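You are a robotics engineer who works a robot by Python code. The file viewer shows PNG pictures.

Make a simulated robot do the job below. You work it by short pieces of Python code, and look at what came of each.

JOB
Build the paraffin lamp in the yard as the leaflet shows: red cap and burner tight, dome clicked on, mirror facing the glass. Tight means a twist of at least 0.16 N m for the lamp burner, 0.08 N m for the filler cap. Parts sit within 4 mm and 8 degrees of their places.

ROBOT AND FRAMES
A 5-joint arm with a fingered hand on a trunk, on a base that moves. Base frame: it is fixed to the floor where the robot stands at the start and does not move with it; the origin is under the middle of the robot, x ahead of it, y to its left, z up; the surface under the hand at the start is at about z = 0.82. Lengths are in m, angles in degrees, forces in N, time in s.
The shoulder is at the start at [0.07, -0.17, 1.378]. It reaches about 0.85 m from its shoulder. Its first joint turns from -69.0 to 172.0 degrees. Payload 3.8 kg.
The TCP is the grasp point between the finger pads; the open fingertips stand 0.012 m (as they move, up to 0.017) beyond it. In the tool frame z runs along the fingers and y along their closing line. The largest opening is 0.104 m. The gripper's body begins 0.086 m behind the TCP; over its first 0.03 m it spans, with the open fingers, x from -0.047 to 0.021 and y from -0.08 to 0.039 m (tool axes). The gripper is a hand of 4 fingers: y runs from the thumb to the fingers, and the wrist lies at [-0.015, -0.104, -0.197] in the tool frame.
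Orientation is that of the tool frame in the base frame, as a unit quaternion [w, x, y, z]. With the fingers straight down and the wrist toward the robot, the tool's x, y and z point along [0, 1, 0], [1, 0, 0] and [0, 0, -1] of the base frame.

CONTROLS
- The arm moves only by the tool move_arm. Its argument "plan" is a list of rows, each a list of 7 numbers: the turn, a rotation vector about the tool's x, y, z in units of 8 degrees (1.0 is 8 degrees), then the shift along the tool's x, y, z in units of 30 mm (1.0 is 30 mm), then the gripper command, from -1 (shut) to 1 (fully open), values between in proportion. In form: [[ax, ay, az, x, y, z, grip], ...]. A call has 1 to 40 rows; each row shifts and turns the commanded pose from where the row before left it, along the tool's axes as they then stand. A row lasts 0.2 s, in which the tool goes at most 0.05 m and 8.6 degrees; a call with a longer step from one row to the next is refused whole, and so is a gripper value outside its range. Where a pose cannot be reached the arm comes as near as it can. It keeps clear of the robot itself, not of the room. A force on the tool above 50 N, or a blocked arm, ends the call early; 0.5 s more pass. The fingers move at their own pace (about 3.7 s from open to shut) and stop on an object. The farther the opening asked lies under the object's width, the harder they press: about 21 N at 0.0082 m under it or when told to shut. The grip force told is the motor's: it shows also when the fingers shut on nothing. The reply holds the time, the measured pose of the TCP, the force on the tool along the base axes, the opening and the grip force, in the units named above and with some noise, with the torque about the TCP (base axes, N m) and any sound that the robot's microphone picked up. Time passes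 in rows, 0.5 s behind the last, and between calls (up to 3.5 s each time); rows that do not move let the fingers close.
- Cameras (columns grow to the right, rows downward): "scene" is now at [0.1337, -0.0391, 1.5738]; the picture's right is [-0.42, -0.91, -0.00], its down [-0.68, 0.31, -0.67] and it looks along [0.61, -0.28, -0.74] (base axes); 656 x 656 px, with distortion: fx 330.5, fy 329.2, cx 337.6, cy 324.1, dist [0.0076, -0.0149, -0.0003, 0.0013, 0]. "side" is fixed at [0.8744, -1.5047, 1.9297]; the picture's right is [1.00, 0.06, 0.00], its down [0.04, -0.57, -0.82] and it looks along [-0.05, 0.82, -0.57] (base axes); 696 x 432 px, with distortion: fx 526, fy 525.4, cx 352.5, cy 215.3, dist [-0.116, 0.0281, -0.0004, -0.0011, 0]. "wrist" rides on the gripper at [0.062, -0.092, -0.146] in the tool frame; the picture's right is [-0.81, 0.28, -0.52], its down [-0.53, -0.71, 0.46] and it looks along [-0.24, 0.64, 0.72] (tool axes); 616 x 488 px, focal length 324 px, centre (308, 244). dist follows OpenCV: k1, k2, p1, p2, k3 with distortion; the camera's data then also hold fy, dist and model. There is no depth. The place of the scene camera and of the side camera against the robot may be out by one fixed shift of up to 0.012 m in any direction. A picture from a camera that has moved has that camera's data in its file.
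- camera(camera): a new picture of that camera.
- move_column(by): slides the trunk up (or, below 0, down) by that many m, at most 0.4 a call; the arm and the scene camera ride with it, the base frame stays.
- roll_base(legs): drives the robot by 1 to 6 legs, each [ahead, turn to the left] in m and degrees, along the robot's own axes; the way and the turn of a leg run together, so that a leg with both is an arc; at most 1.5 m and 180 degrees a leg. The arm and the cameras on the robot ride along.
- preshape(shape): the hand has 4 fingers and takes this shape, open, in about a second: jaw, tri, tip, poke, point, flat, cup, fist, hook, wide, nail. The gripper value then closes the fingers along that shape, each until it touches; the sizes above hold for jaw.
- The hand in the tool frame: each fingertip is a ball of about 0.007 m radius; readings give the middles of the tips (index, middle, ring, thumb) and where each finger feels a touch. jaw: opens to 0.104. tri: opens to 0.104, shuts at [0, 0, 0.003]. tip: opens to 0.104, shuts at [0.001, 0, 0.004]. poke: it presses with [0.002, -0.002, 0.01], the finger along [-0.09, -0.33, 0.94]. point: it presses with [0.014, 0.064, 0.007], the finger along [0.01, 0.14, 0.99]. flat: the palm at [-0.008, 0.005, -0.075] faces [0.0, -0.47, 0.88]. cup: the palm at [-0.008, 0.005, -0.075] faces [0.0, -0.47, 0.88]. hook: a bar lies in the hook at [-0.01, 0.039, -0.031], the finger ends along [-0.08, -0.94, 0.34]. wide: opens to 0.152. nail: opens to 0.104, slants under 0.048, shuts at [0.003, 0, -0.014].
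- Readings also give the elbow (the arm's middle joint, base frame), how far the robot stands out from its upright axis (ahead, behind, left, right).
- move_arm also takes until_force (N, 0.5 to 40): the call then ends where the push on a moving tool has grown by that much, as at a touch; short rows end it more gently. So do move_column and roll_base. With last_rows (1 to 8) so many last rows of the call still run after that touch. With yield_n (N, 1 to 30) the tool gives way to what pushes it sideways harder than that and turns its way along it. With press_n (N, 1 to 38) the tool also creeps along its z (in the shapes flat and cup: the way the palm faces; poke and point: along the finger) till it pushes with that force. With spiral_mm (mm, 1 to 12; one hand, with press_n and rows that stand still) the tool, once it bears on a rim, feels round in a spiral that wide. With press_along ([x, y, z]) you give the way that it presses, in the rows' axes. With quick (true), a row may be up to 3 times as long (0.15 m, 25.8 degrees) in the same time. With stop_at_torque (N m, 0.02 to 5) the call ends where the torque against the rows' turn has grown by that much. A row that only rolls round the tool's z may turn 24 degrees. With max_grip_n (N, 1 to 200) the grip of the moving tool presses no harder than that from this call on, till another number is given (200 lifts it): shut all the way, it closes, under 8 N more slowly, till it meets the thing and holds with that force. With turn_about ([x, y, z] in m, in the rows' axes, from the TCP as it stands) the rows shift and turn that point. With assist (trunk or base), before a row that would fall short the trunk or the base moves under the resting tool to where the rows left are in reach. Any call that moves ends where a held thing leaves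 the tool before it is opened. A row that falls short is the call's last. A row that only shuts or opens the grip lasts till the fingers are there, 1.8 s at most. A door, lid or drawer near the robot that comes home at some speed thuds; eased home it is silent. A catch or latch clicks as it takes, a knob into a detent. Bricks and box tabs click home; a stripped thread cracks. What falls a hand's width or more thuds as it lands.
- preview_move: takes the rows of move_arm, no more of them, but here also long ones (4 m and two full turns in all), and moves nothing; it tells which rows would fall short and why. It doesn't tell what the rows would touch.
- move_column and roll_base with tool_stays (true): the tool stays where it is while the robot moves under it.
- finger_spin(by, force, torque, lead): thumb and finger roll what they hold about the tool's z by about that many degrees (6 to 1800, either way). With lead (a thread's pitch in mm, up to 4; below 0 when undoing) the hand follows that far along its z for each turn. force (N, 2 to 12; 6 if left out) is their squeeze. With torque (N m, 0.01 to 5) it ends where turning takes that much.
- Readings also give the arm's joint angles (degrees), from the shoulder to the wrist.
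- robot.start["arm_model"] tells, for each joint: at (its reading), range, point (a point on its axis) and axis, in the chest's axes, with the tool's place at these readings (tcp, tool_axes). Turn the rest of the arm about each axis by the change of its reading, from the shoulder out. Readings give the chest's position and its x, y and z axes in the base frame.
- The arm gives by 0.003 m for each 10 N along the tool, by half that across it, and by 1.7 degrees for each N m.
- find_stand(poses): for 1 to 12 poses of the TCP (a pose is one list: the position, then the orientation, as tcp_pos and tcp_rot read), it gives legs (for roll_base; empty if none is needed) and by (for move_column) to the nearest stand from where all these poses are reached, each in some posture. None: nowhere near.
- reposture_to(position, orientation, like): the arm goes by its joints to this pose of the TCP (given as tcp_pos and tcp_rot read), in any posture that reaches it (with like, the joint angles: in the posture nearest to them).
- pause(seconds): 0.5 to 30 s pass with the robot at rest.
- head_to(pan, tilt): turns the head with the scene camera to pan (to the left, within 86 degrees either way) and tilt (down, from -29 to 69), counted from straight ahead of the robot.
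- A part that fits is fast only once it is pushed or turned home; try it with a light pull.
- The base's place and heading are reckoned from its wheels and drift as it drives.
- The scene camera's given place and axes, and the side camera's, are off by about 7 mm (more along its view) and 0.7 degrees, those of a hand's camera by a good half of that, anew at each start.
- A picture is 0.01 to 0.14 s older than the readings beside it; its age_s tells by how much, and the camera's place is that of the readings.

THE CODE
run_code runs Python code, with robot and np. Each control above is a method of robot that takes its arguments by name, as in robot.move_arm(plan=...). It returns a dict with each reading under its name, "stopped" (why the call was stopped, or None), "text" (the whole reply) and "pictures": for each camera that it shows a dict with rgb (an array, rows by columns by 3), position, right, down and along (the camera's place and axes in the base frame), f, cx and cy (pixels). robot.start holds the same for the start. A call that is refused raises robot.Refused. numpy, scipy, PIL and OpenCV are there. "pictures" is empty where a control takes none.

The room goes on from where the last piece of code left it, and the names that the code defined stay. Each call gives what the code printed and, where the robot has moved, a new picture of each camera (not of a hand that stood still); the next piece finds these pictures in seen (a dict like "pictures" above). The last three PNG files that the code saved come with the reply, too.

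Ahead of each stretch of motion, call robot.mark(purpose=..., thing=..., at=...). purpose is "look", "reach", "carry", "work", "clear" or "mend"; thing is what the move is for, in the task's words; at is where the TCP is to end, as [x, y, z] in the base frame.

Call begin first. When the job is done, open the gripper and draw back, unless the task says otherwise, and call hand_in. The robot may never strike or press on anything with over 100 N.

Request:
begin()

```text
The code runs in /workdir/runs/start0.
t: 0.0
tcp_pos: [0.48, -0.3721, 1.028]
tcp_rot: [0.001, 0.708, 0.706, 0.0]
wrist_force: [-0.6, 0.4, 0.4]
ft_torque: [0.03, 0.04, 0.01]
finger_gap: 0.104
gripper_force: 0.2
shape: jaw
fingertips: [[0.0067, 0.0575, 0.0028], [-0.0115, 0.0593, 0.0045], [-0.0277, 0.059, -0.0007], [0.0001, -0.0594, 0.0015]]
joint angles: [-53.0, 124.8, 0.0, 110.9, 0.0, -20.9, 124.8]
elbow: [0.245, -0.4485, 1.4737]
trunk travel left (down, up): [-0.83, 0.11]
robot x, y, heading: [0.0025, -0.0015, -0.1]
stands out: [0.555, 0.272, 0.309, 0.524]
chest position: [0.0, -0.001, 1.3766]
chest axes: [[1.0, 0.0, -0.0001], [0.0, 1.0, 0.0003], [0.0001, -0.0003, 1.0]]
head pan, tilt: [-24.9, 48.1]
at 0 s; pictures: scene, wrist, side
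```

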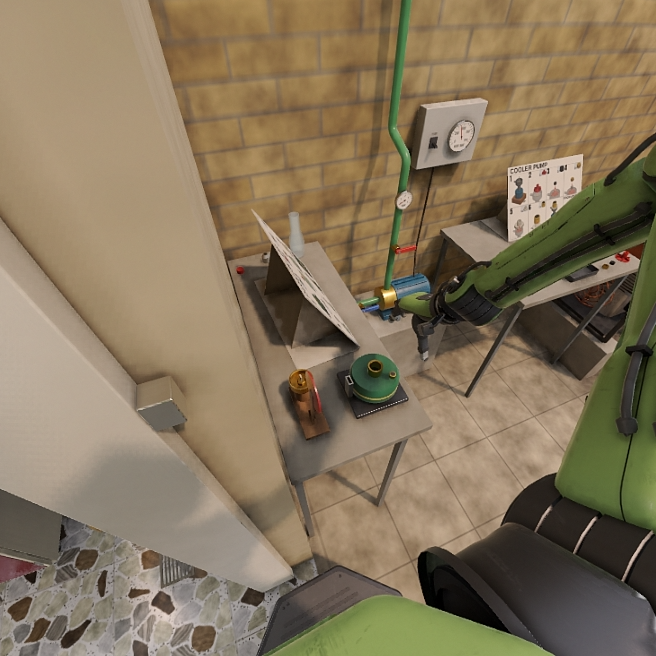

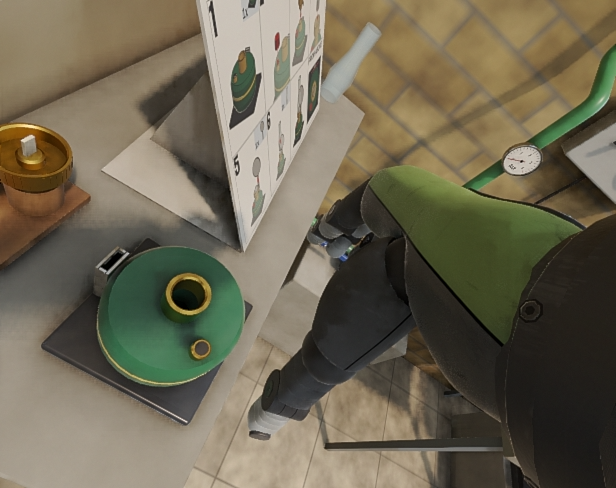

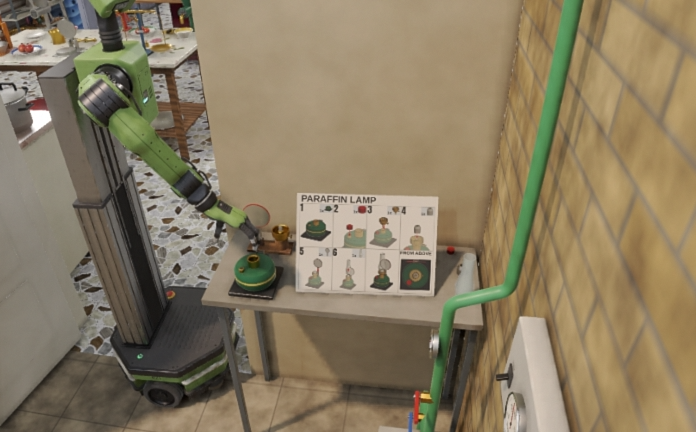

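```python
import numpy as np, cv2, json
from PIL import Image
print({k:v for k,v in robot.start.items() if k not in('pictures','text')})
P=robot.start['pictures']
for k,v in P.items(): print(k,{a:b for a,b in v.items() if a!='rgb'})
def crop(p,box,s,name):
    im=Image.fromarray(np.asarray(p['rgb']).astype('uint8')).crop(box)
    im=im.resize((int(im.width*s),int(im.height*s)),Image.LANCZOS); im.save(name)
crop(P['side'],(285,180,445,305),7,'a.png')
crop(P['side'],(195,180,495,340),4,'b.png')
crop(P['scene'],(215,190,445,490),4,'c.png')
```

```text
{'stopped': None, 't': 0.0, 'tcp_pos': [0.48, -0.3721, 1.028], 'tcp_rot': [0.001, 0.708, 0.706, 0.0], 'wrist_force': [-0.6, 0.4, 0.4], 'ft_torque': [0.03, 0.04, 0.01], 'finger_gap': 0.104, 'gripper_force': 0.2, 'shape': 'jaw', 'fingertips': [[0.0067, 0.0575, 0.0028], [-0.0115, 0.0593, 0.0045], [-0.0277, 0.059, -0.0007], [0.0001, -0.0594, 0.0015]], 'joint angles': [-53.0, 124.8, 0.0, 110.9, 0.0, -20.9, 124.8], 'elbow': [0.245, -0.4485, 1.4737], 'trunk travel left (down, up)': [-0.83, 0.11], 'robot x, y, heading': [0.0025, -0.0015, -0.1], 'stands out': [0.555, 0.272, 0.309, 0.524], 'chest position': [0.0, -0.001, 1.3766], 'chest axes': [[1.0, 0.0, -0.0001], [0.0, 1.0, 0.0003], [0.0001, -0.0003, 1.0]], 'head pan, tilt': [-24.9, 48.1], 'arm_model': {'at': [-53.0, 124.79, 0.0, 110.92, 0.0, -20.91, 124.79], 'range': [[-66.0, 170.0], [-23.0, 147.0], [0.0, 0.0], [2.0, 144.0], [0.0, 0.0], [-115.0, 115.0], [-172.0, 172.0]], 'point': [[0.0699, -0.1001, 0.0001], [0.0699, -0.1692, 0.0001], [0.1163, -0.2529, 0.0351], [0.2425, -0.448, 0.0931], [0.2977, -0.4442, 0.0154], [0.3747, -0.3877, -0.1521], [0.4078, -0.3877, -0.196]], 'axis': [[0.0, -1.0, 0.0003], [-0.6019, 0.0002, 0.7986], [0.0, 0.0, 0.0], [0.6558, 0.5707, 0.4942], [0.0, 0.0, 0.0],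 [0.6558, 0.5707, 0.4942], [0.6018, -0.0001, -0.7986]], 'slides': [False, False, False, False, False, False, False], 'tcp': [0.4792, -0.3728, -0.3493], 'tool_axes': [[0.0, 1.0, -0.0001], [1.0, 0.0, 0.0], [0.0, -0.0001, -1.0]]}}
scene {'position': array([ 0.1337, -0.0391,  1.5738]), 'right': array([-4.204e-01, -9.074e-01, -2.000e-04]), 'down': array([-0.675 ,  0.3128, -0.6682]), 'along': array([ 0.6064, -0.2808, -0.744 ]), 'f': 330.5, 'cx': 337.6, 'cy': 324.1, 'fy': 329.2, 'dist': array([ 0.0076, -0.0149, -0.0003,  0.0013,  0.    ]), 'model': 'radial', 'age_s': 0.077}
wrist {'position': array([ 0.3873, -0.3122,  1.175 ]), 'right': array([ 0.2761, -0.8095,  0.5182]), 'down': array([-0.7126, -0.5342, -0.4548]), 'along': array([ 0.645 , -0.2436, -0.7243]), 'f': 323.6, 'cx': 308.0, 'cy': 244.0, 'age_s': 0.064}
side {'position': array([ 0.8744, -1.5047,  1.9297]), 'right': array([0.998 , 0.0635, 0.    ]), 'down': array([ 0.0361, -0.5677, -0.8224]), 'along': array([-0.0522,  0.8208, -0.5689]), 'f': 526.0, 'cx': 352.5, 'cy': 215.3, 'fy': 525.4, 'dist': array([-0.116 ,  0.0281, -0.0004, -0.0011,  0.    ]), 'model': 'radial', 'age_s': 0.064}
at 0 s; pictures: a.png, b.png, c.png
```

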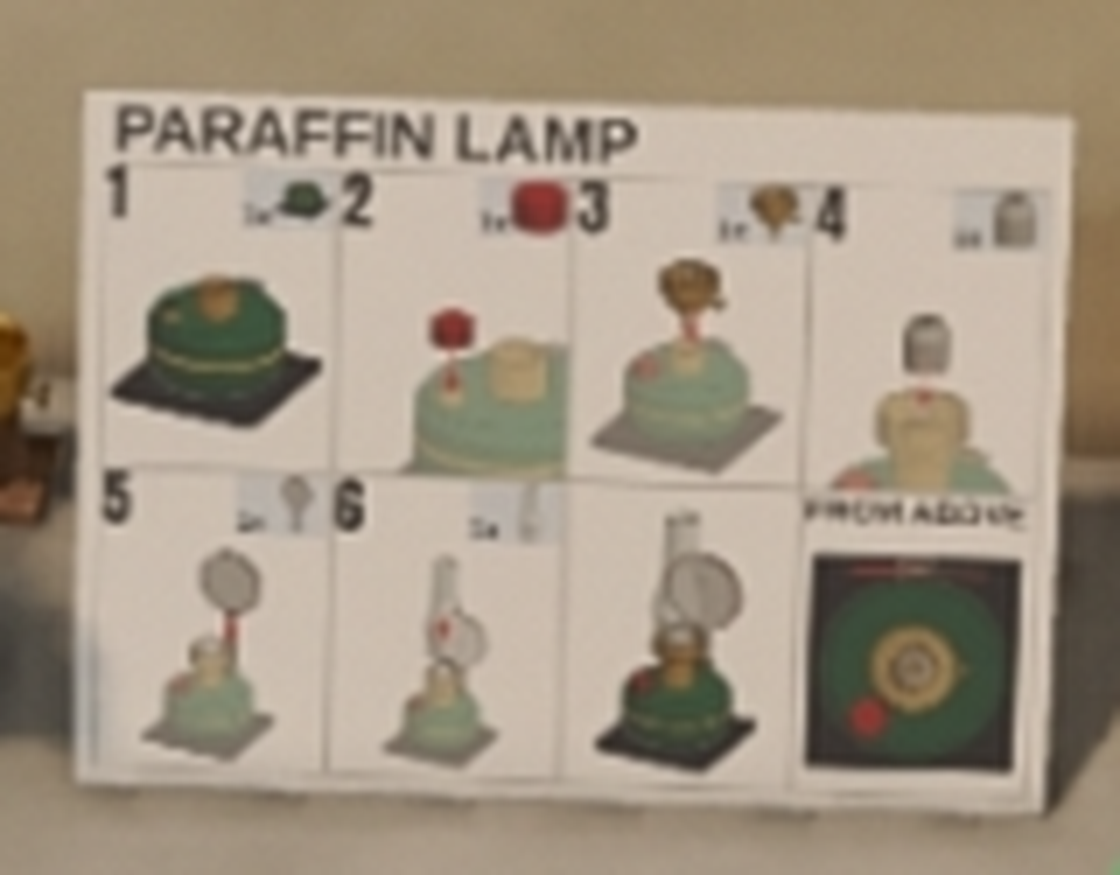

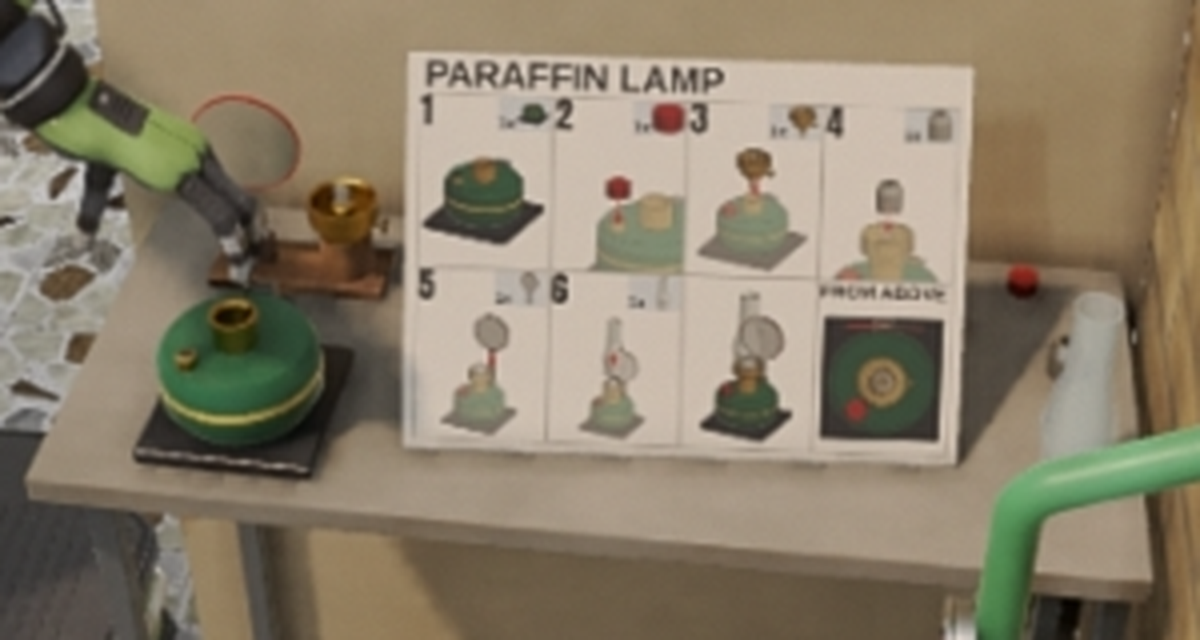

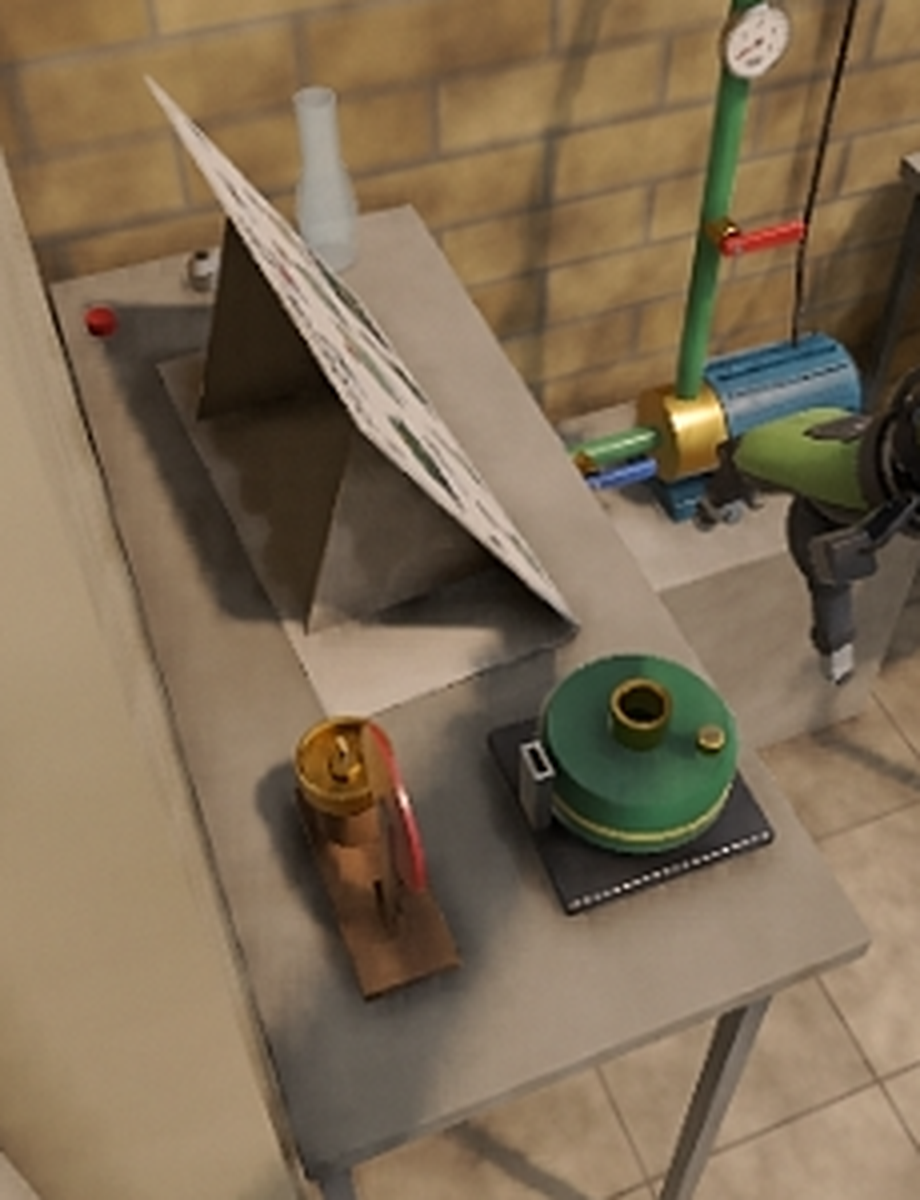

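```python
from scipy.spatial.transform import Rotation as Rot
from scipy.optimize import least_squares
np.set_printoptions(precision=4,suppress=True,linewidth=160)
def Kd(p):
    K=np.array([[p['f'],0,p['cx']],[0,p.get('fy',p['f']),p['cy']],[0,0,1.]])
    return K,np.array(p.get('dist',np.zeros(5)),float)
def Rc(p): return np.array([p['right'],p['down'],p['along']],float)
def ray(p,uv):
    K,d=Kd(p)
    n=cv2.undistortPointsIter(np.array([[uv]],float),K,d,None,None,(3,50,1e-9))[0,0]
    v=Rc(p).T@np.array([n[0],n[1],1.]); return v/np.linalg.norm(v)
def proj(p,X):
    K,d=Kd(p); X=np.atleast_2d(np.array(X,float))
    c=(X-p['position'])@Rc(p).T
    return cv2.projectPoints(c,np.zeros(3),np.zeros(3),K,d)[0][:,0,:]
def onz(p,uv,z):
    r=ray(p,uv); return p['position']+r*(z-p['position'][2])/r[2]
def tri(*obs):
    A=np.zeros((3,3));b=np.zeros(3)
    for p,uv in obs:
        r=ray(p,uv);M=np.eye(3)-np.outer(r,r);A+=M;b+=M@p['position']
    X=np.linalg.solve(A,b)
    return X,[np.round(proj(p,X)[0]-uv,1) for p,uv in obs]
def avg(cam,n=6):
    ims=[]
    for i in range(n):
        r=robot.camera(camera=cam); p=r['pictures'][cam]; ims.append(np.asarray(p['rgb'],float))
    p=dict(p); p['rgb']=np.clip(np.mean(ims,0),0,255).astype('uint8'); return p
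S0={c:avg(c) for c in('scene','side','wrist')}
from PIL import ImageDraw
def crop(p,box,s,name,pts=None,grid=20,gamma=1.0):
    a=np.asarray(p['rgb']).astype(float)
    if gamma!=1: a=255*(a/255)**gamma
    im=Image.fromarray(a.astype('uint8')).crop(box)
    im=im.resize((int(im.width*s),int(im.height*s)),Image.BICUBIC)
    d=ImageDraw.Draw(im)
    if grid:
        for x in range(-(-box[0]//grid)*grid,box[2],grid):
            X=(x-box[0]+.5)*s; d.line([X,0,X,8],fill='yellow'); d.text((X+2,8),str(x),fill='yellow')
        for y in range(-(-box[1]//grid)*grid,box[3],grid):
            Y=(y-box[1]+.5)*s; d.line([0,Y,8,Y],fill='yellow'); d.text((10,Y-5),str(y),fill='yellow')
    if pts is not None:
        for u,v in pts:
            X=(u-box[0]+.5)*s;Y=(v-box[1]+.5)*s; d.ellipse([X-1.2,Y-1.2,X+1.2,Y+1.2],fill='magenta')
    im.save(name)
crop(S0['scene'],(270,335,420,455),8,'a.png',grid=10)
crop(S0['side'],(195,190,315,310),8,'b.png',grid=10)
crop(S0['wrist'],(0,100,300,440),3.5,'c.png')
```

```text
at 0 s; pictures: a.png, b.png, c.png
```

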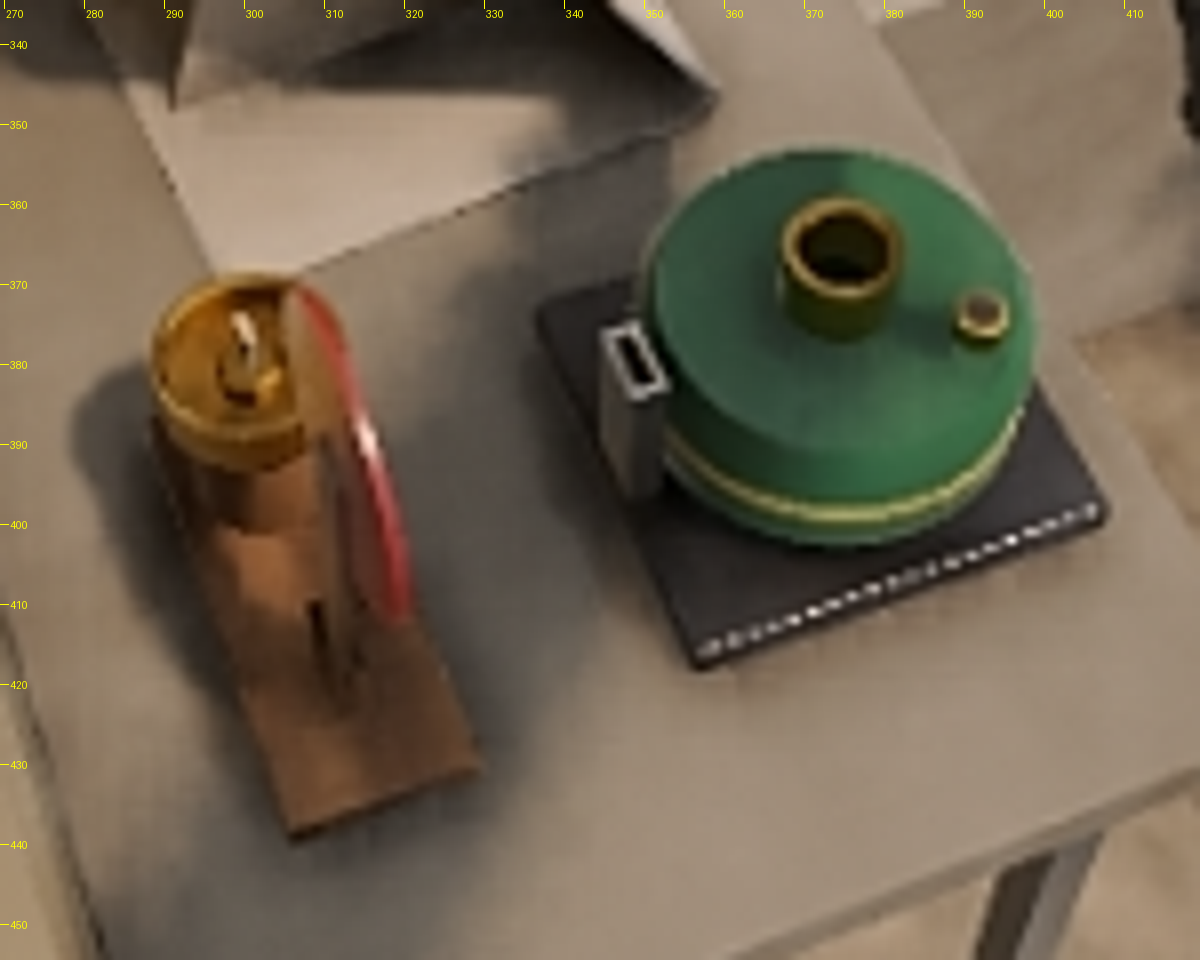

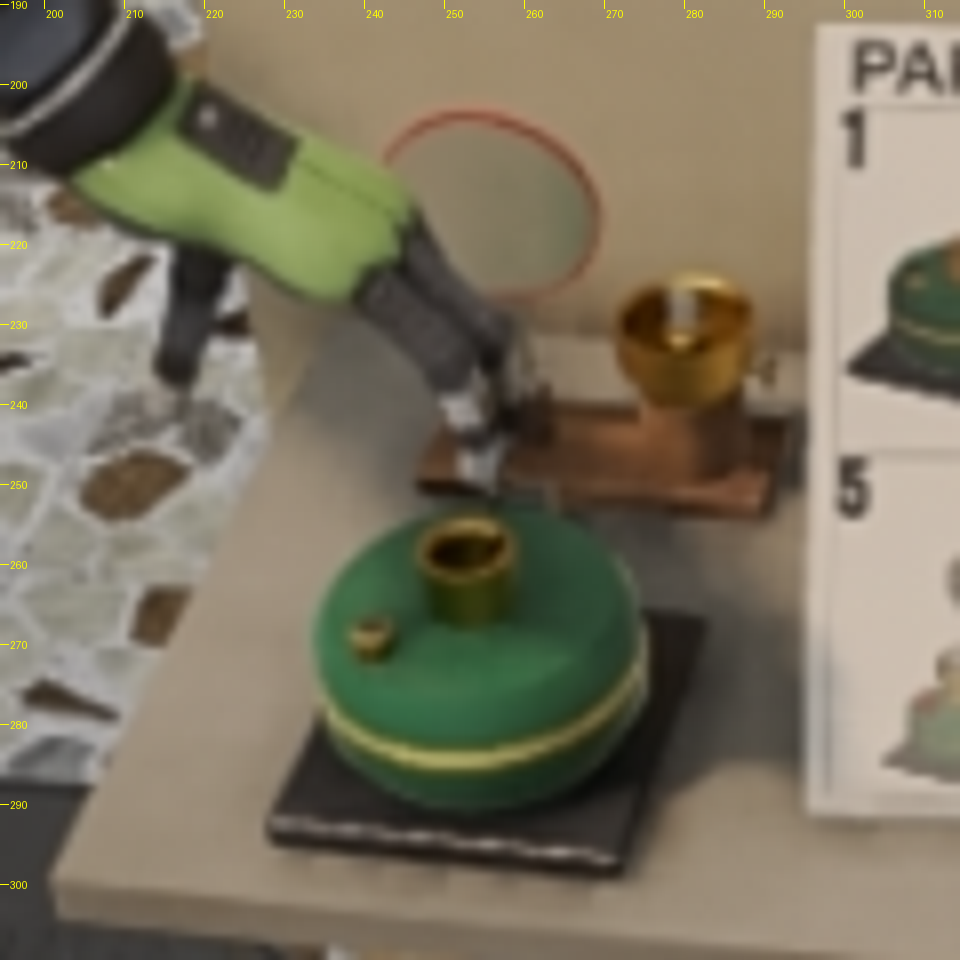

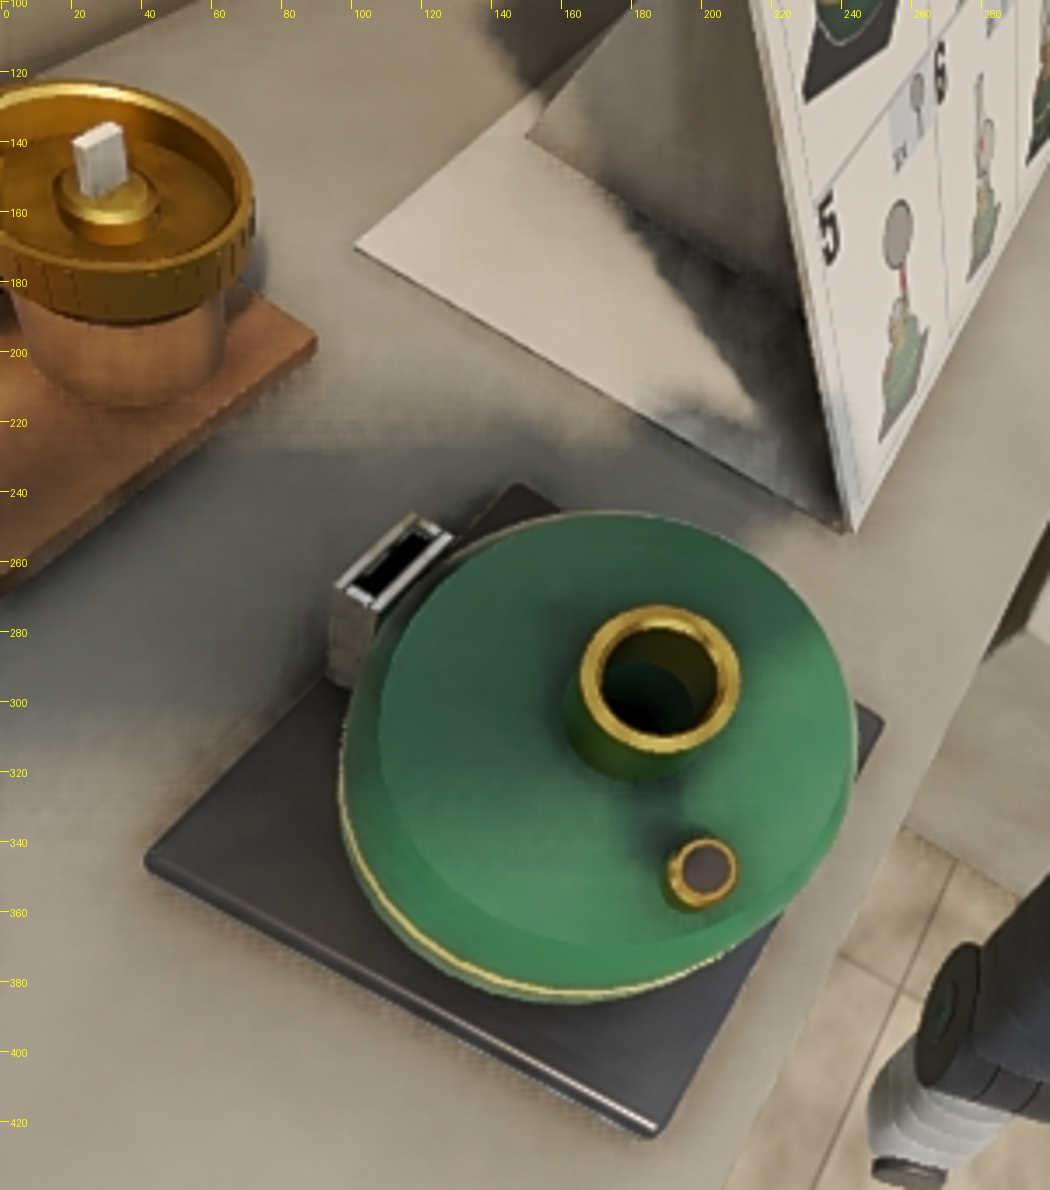

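```python
sc,sd,wr=S0['scene'],S0['side'],S0['wrist']
def c2(box0,s,x,y): return np.array([box0[0]+x/s-.5,box0[1]+y/s-.5])
A=lambda x,y:(sc,c2((270,335),8,x,y))
B=lambda x,y:(sd,c2((195,190),8,x,y))
C=lambda x,y:(wr,c2((0,100),3.5,x,y))
obs={'neck':[A(841,247),B(467,547),C(660,679)],
'filler':[A(982,313),B(372,632),C(705,870)],
'plateSW':[A(1108,512),B(268,822),C(658,1130)],
'plateNW':[A(695,660),C(146,856)],
'plateNE':[A(535,310),B(709,617),C(519,483)],
'plateSE':[B(622,856),C(884,720)],
'sock':[A(635,360),C(394,562)],
'wick':[A(243,328),B(682,294),C(98,134)],
'burner':[A(238,355),B(687,318),C(90,175)],
'leafBL':[A(720,95),B(807,813),C(853,533)],
'leafbase':[A(232,293),C(354,246)],
}
for k,o in obs.items():
    print(k,*tri(*o))
    if len(o)==3: print('    ',tri(o[0],o[1])[0],tri(o[0],o[2])[0],tri(o[1],o[2])[0])
crop(sc,(220,195,340,315),8,'a.png',grid=10)
crop(sd,(410,215,510,340),8,'b.png',grid=10)
crop(wr,(190,0,400,260),4.5,'c.png')
```

```text
neck [ 0.4991 -0.3112  0.9311] [array([2.8, 0.2]), array([-0.2,  0.8]), array([-5.4, -9.5])]
     [ 0.5003 -0.3061  0.9314] [ 0.5121 -0.3176  0.9039] [ 0.4972 -0.316   0.9348]
filler [ 0.4699 -0.3431  0.9169] [array([ 2.6, -0. ]), array([0.2, 0.3]), array([-5.1, -6.1])]
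     [ 0.4705 -0.3389  0.916 ] [ 0.4784 -0.3491  0.8964] [ 0.4686 -0.3473  0.9203]
plateSW [ 0.4291 -0.373   0.8465] [array([ 2.4, -0.7]), array([0.6, 0.2]), array([-6.1, -2.4])]
     [ 0.4284 -0.3687  0.8445] [ 0.4349 -0.3791  0.8272] [ 0.429  -0.3776  0.8515]
plateNW [ 0.4459 -0.2385  0.8202] [array([1.7, 1.3]), array([ 1. , -6.3])]
plateNE [ 0.5716 -0.245   0.842 ] [array([ 2.3, -0.2]), array([-0.5,  1.6]), array([-5.6, -8.4])]
     [ 0.5725 -0.2389  0.8435] [ 0.5886 -0.2481  0.8091] [ 0.5697 -0.2513  0.8476]
plateSE [ 0.5607 -0.3848  0.8466] [array([-1.4,  0.8]), array([-0. , -4.3])]
sock [ 0.5155 -0.2494  0.8804] [array([1.2, 1.7]), array([ 2.2, -5.6])]
wick [ 0.5513 -0.1426  0.9229] [array([2.6, 0.4]), array([0.2, 2.3]), array([-11.2, -15.4])]
     [ 0.5507 -0.137   0.9284] [ 0.5641 -0.1407  0.9003] [ 0.5483 -0.1516  0.9292]
burner [ 0.5512 -0.14    0.9087] [array([2.7, 0.8]), array([0. , 2.3]), array([ -9.9, -16. ])]
     [ 0.5513 -0.1346  0.9146] [ 0.5636 -0.1383  0.8856] [ 0.548  -0.1485  0.9144]
leafBL [ 0.6268 -0.3436  0.8347] [array([2.6, 0.9]), array([-0.1,  0.7]), array([-2.3, -7.1])]
     [ 0.6289 -0.3391  0.8359] [ 0.658  -0.3562  0.7878] [ 0.6237 -0.3476  0.8365]
leafbase [ 0.6393 -0.1565  0.8053] [array([0.7, 1.9]), array([ 2.8, -3.8])]
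at 0 s; pictures: a.png, b.png, c.png
```

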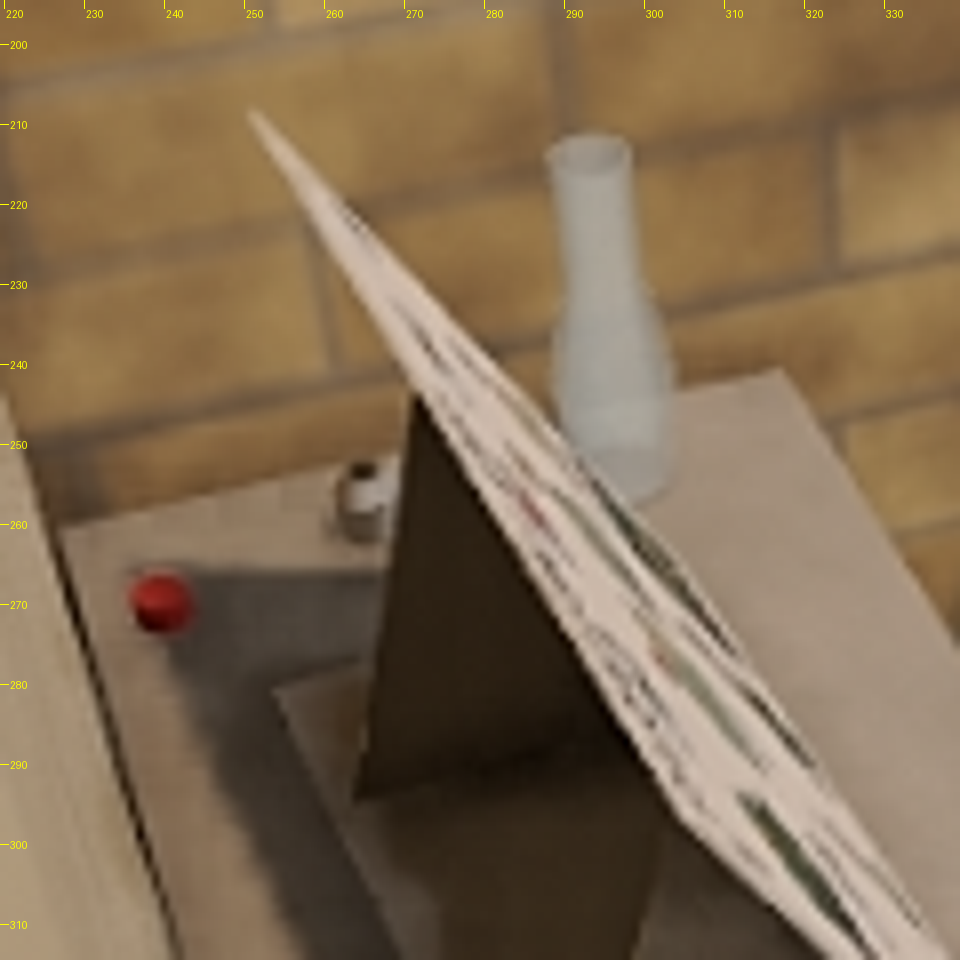

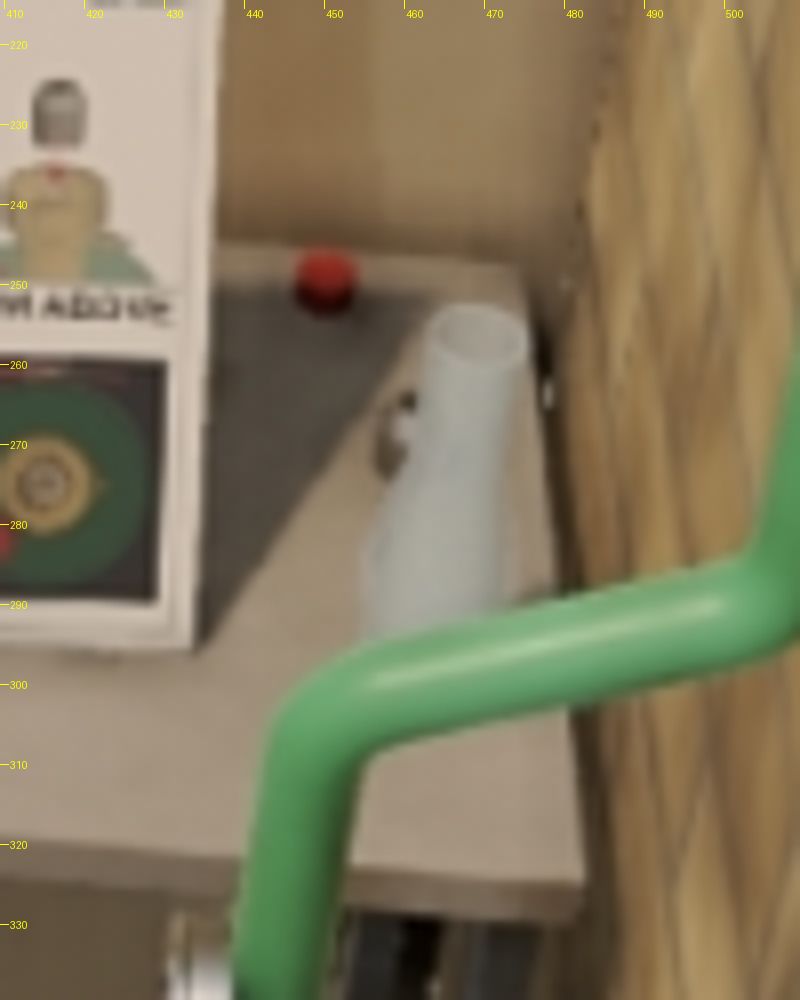

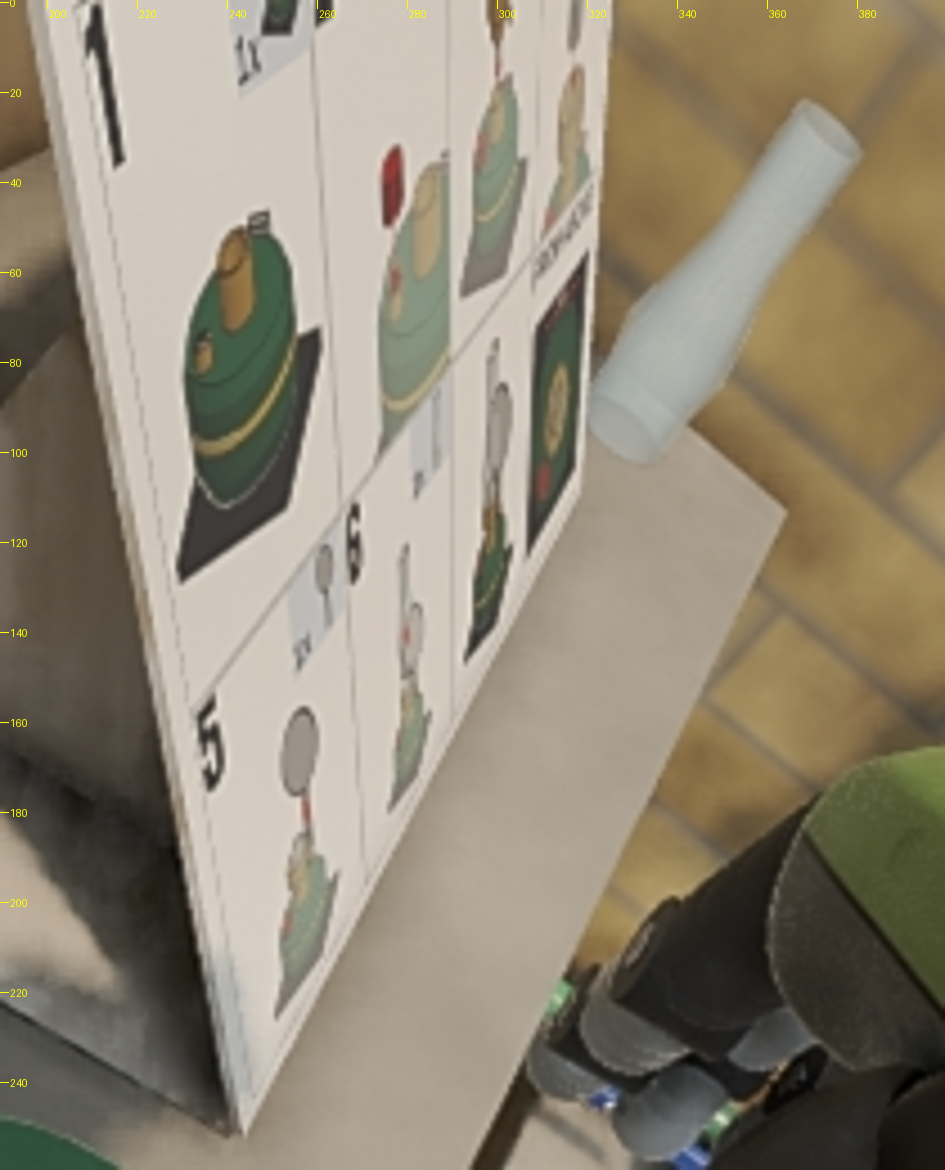

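```python
A=lambda x,y:(sc,c2((220,195),8,x,y))
B=lambda x,y:(sd,c2((410,215),8,x,y))
C=lambda x,y:(wr,c2((190,0),4.5,x,y))
obs.update({'cap':[A(160,592),B(326,270)],
'dome':[A(364,470),B(408,400)],
'glassTop':[A(589,155),B(478,335),C(828,131)],
'tableSE':[A(781,368),B(584,882),C(787,511)],
'tableNE':[A(60,528),B(520,263)],
'leafTR':[A(249,106),(sd,np.array([438.,196.5]))],
'leafTL':[A(680,818),(sd,np.array([296.6,192.6]))],
'leafBR':[B(194,650),C(581,493)],
'tableSW':[(sc,np.array([431.5,425.])),(sd,np.array([201.2,299.2]))],
})
for k,o in list(obs.items())[11:]:
    print(k,*tri(*o))
    if len(o)==3: print('    ',tri(o[0],o[1])[0],tri(o[0],o[2])[0],tri(o[1],o[2])[0])
print('tableNW',onz(sc,(290,480),.825))
print('gauge',tri((sc,(404,200)),(sd,(434,344)),(wr,(522,159))))
print('pipe bend low',tri((sc,(406,160)),(sd,(450,303)),(wr,(597,100))))
print('pipe bend up',tri((sc,(393,128)),(sd,(508,290))))
for n,uv in {'doorpost':(312,560),'door':(293,578),'legNW':(312,535),'legSW':(380,505),'t2leg':(468,396),'t2leg2':(555,362),'base':(338,567),'base2':(277,603)}.items(): print(n,onz(sc,uv,0))
crop(sc,(0,0,656,656),2,'a.png',grid=40)
crop(sd,(0,0,696,432),2,'b.png',grid=40)
```

```text
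cap [ 1.1123 -0.1128  0.8443] [array([-0.2, -0.2]), array([-0.2,  0.3])]
dome [ 1.1346 -0.2155  0.8619] [array([0., 0.]), array([ 0., -0.])]
glassTop [ 1.1319 -0.3379  0.9844] [array([1. , 1.1]), array([-0.1,  2.7]), array([ 0.6, -7.5])]
     [ 1.1315 -0.3342  0.9904] [ 1.1767 -0.3476  0.9627] [ 1.1296 -0.3393  0.9832]
tableSE [ 1.1799 -0.4401  0.8202] [array([1.3, 1. ]), array([-0.2,  1.7]), array([-0.3, -4.7])]
     [ 1.1812 -0.436   0.8241] [ 1.2407 -0.4582  0.7832] [ 1.1768 -0.4427  0.8198]
tableNE [ 1.199  -0.0838  0.8289] [array([-0.3, -0.3]), array([-0.2,  0.3])]
leafTR [ 1.0435 -0.1835  1.0915] [array([-0.3, -0.4]), array([-0.2,  0.4])]
leafTL [ 0.6241 -0.1898  1.0939] [array([0.2, 0.2]), array([ 0.2, -0.1])]
leafBR [ 1.0416 -0.3392  0.8274] [array([-1.3,  2.7]), array([ 0. , -4.8])]
tableSW [ 0.35   -0.3883  0.8291] [array([1.7, 1.1]), array([ 1.4, -0.4])]
tableNW [ 0.3791 -0.0403  0.825 ]
gauge (array([ 1.0059, -0.6949,  1.0187]), [array([0.8, 0.2]), array([-0.7,  1.4]), array([-0.4, -3.3])])
pipe bend low (array([ 1.0274, -0.6925,  1.1452]), [array([ 0.6, -0.5]), array([-1. ,  1.8]), array([-1., -3.])])
pipe bend up (array([ 1.1409, -0.7028,  1.2019]), [array([-0.1, -0.1]), array([-0.1,  0.2])])
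doorpost [ 0.3333 -0.0204  0.    ]
door [0.3109 0.0662 0.    ]
legNW [ 0.4112 -0.052   0.    ]
legSW [ 0.3916 -0.3578 -0.    ]
t2leg [ 0.6532 -1.0468  0.    ]
t2leg2 [ 0.6188 -1.6492  0.    ]
base [ 0.2706 -0.103   0.    ]
base2 [0.2656 0.1446 0.    ]
at 0 s; pictures: a.png, b.png
```

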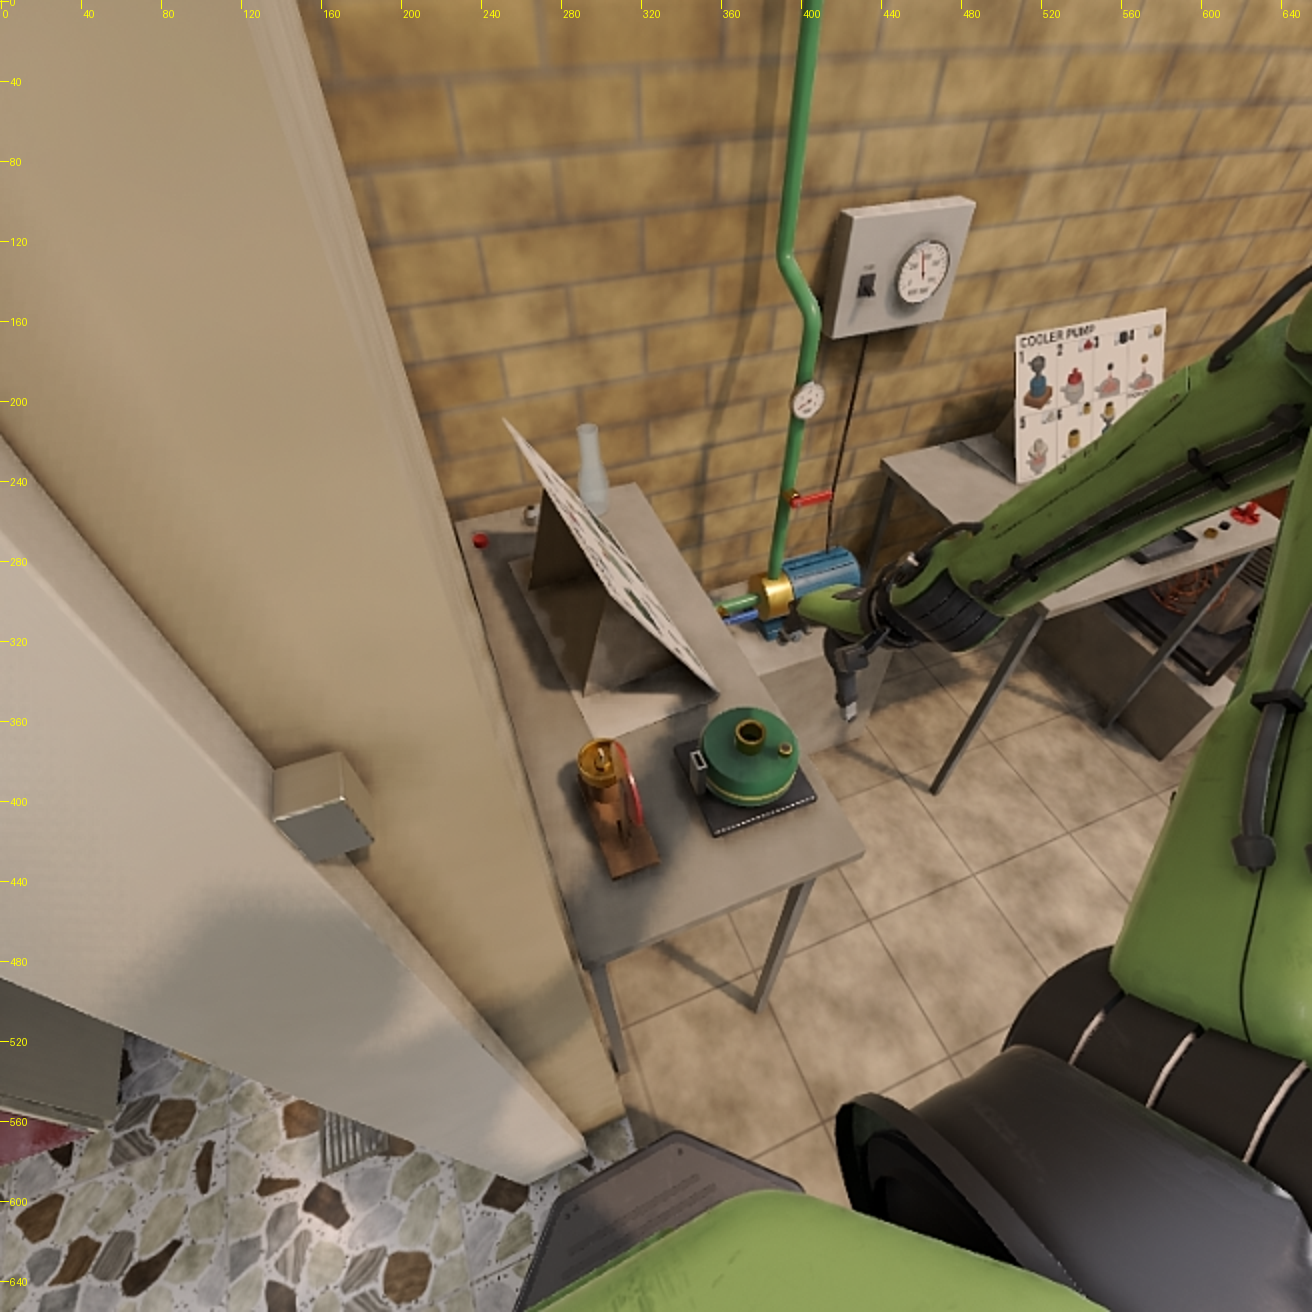

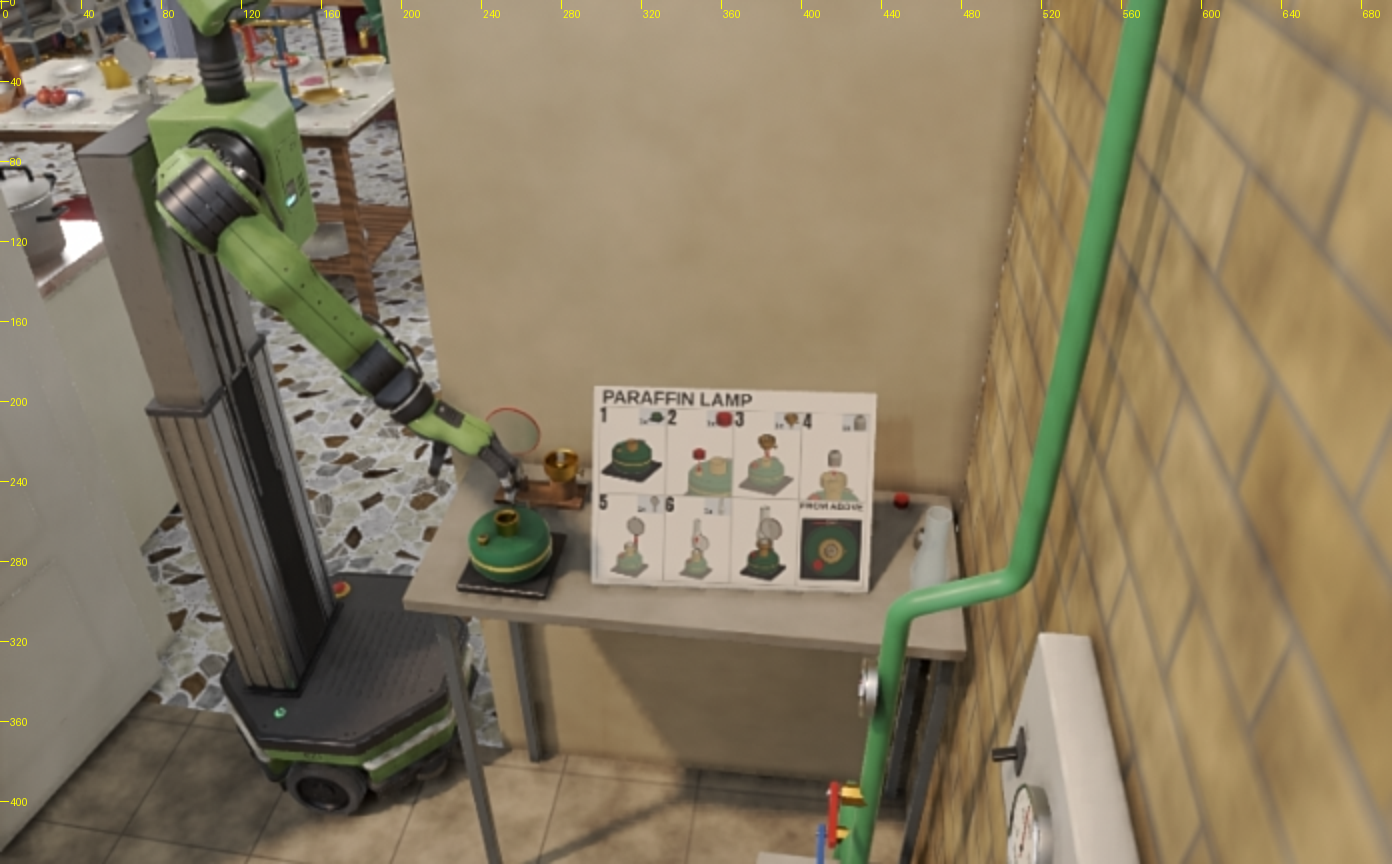

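```python
for n,uv in {'wallL0':(0,426),'wallL1':(76,346),'wallL2':(86,321),'post':(252,373),'legNW':(268,380),'wheel':(165,406)}.items(): print(n,onz(sd,uv,0))
robot.mark(purpose='look',thing='free floor in the yard',at=[0.48,-0.372,1.028])
r=robot.head_to(pan=-86,tilt=45)
print(r['text'])
S1=avg('scene',3)
crop(S1,(0,0,656,656),2,'a.png',grid=40)
```

```text
wallL0 [-0.699 -0.393  0.   ]
wallL1 [-0.5762  0.0737 -0.    ]
wallL2 [-0.6045  0.2406  0.    ]
post [ 0.3221 -0.0079  0.    ]
legNW [ 0.4022 -0.0411  0.    ]
wheel [-0.0169 -0.2163  0.    ]
t: 1.7
tcp_pos: [0.48, -0.3721, 1.028]
tcp_rot: [0.001, 0.708, 0.706, 0.0]
wrist_force: [0.8, -0.5, -0.4]
ft_torque: [0.0, 0.0, 0.0]
finger_gap: 0.104
gripper_force: 0.1
shape: jaw
fingertips: [[0.0067, 0.0575, 0.0028], [-0.0115, 0.0593, 0.0045], [-0.0277, 0.059, -0.0007], [0.0001, -0.0594, 0.0015]]
joint angles: [-53.0, 124.8, 0.0, 110.9, 0.0, -20.9, 124.8]
elbow: [0.245, -0.4485, 1.4737]
trunk travel left (down, up): [-0.83, 0.11]
robot x, y, heading: [0.0025, -0.0015, -0.1]
stands out: [0.555, 0.272, 0.309, 0.524]
chest position: [0.0, -0.001, 1.3766]
chest axes: [[1.0, 0.0, 0.0], [0.0, 1.0, 0.0003], [0.0, -0.0003, 1.0]]
head pan, tilt: [-86.0, 45.0]
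at 2 s; pictures: scene, wrist, side, a.png
```

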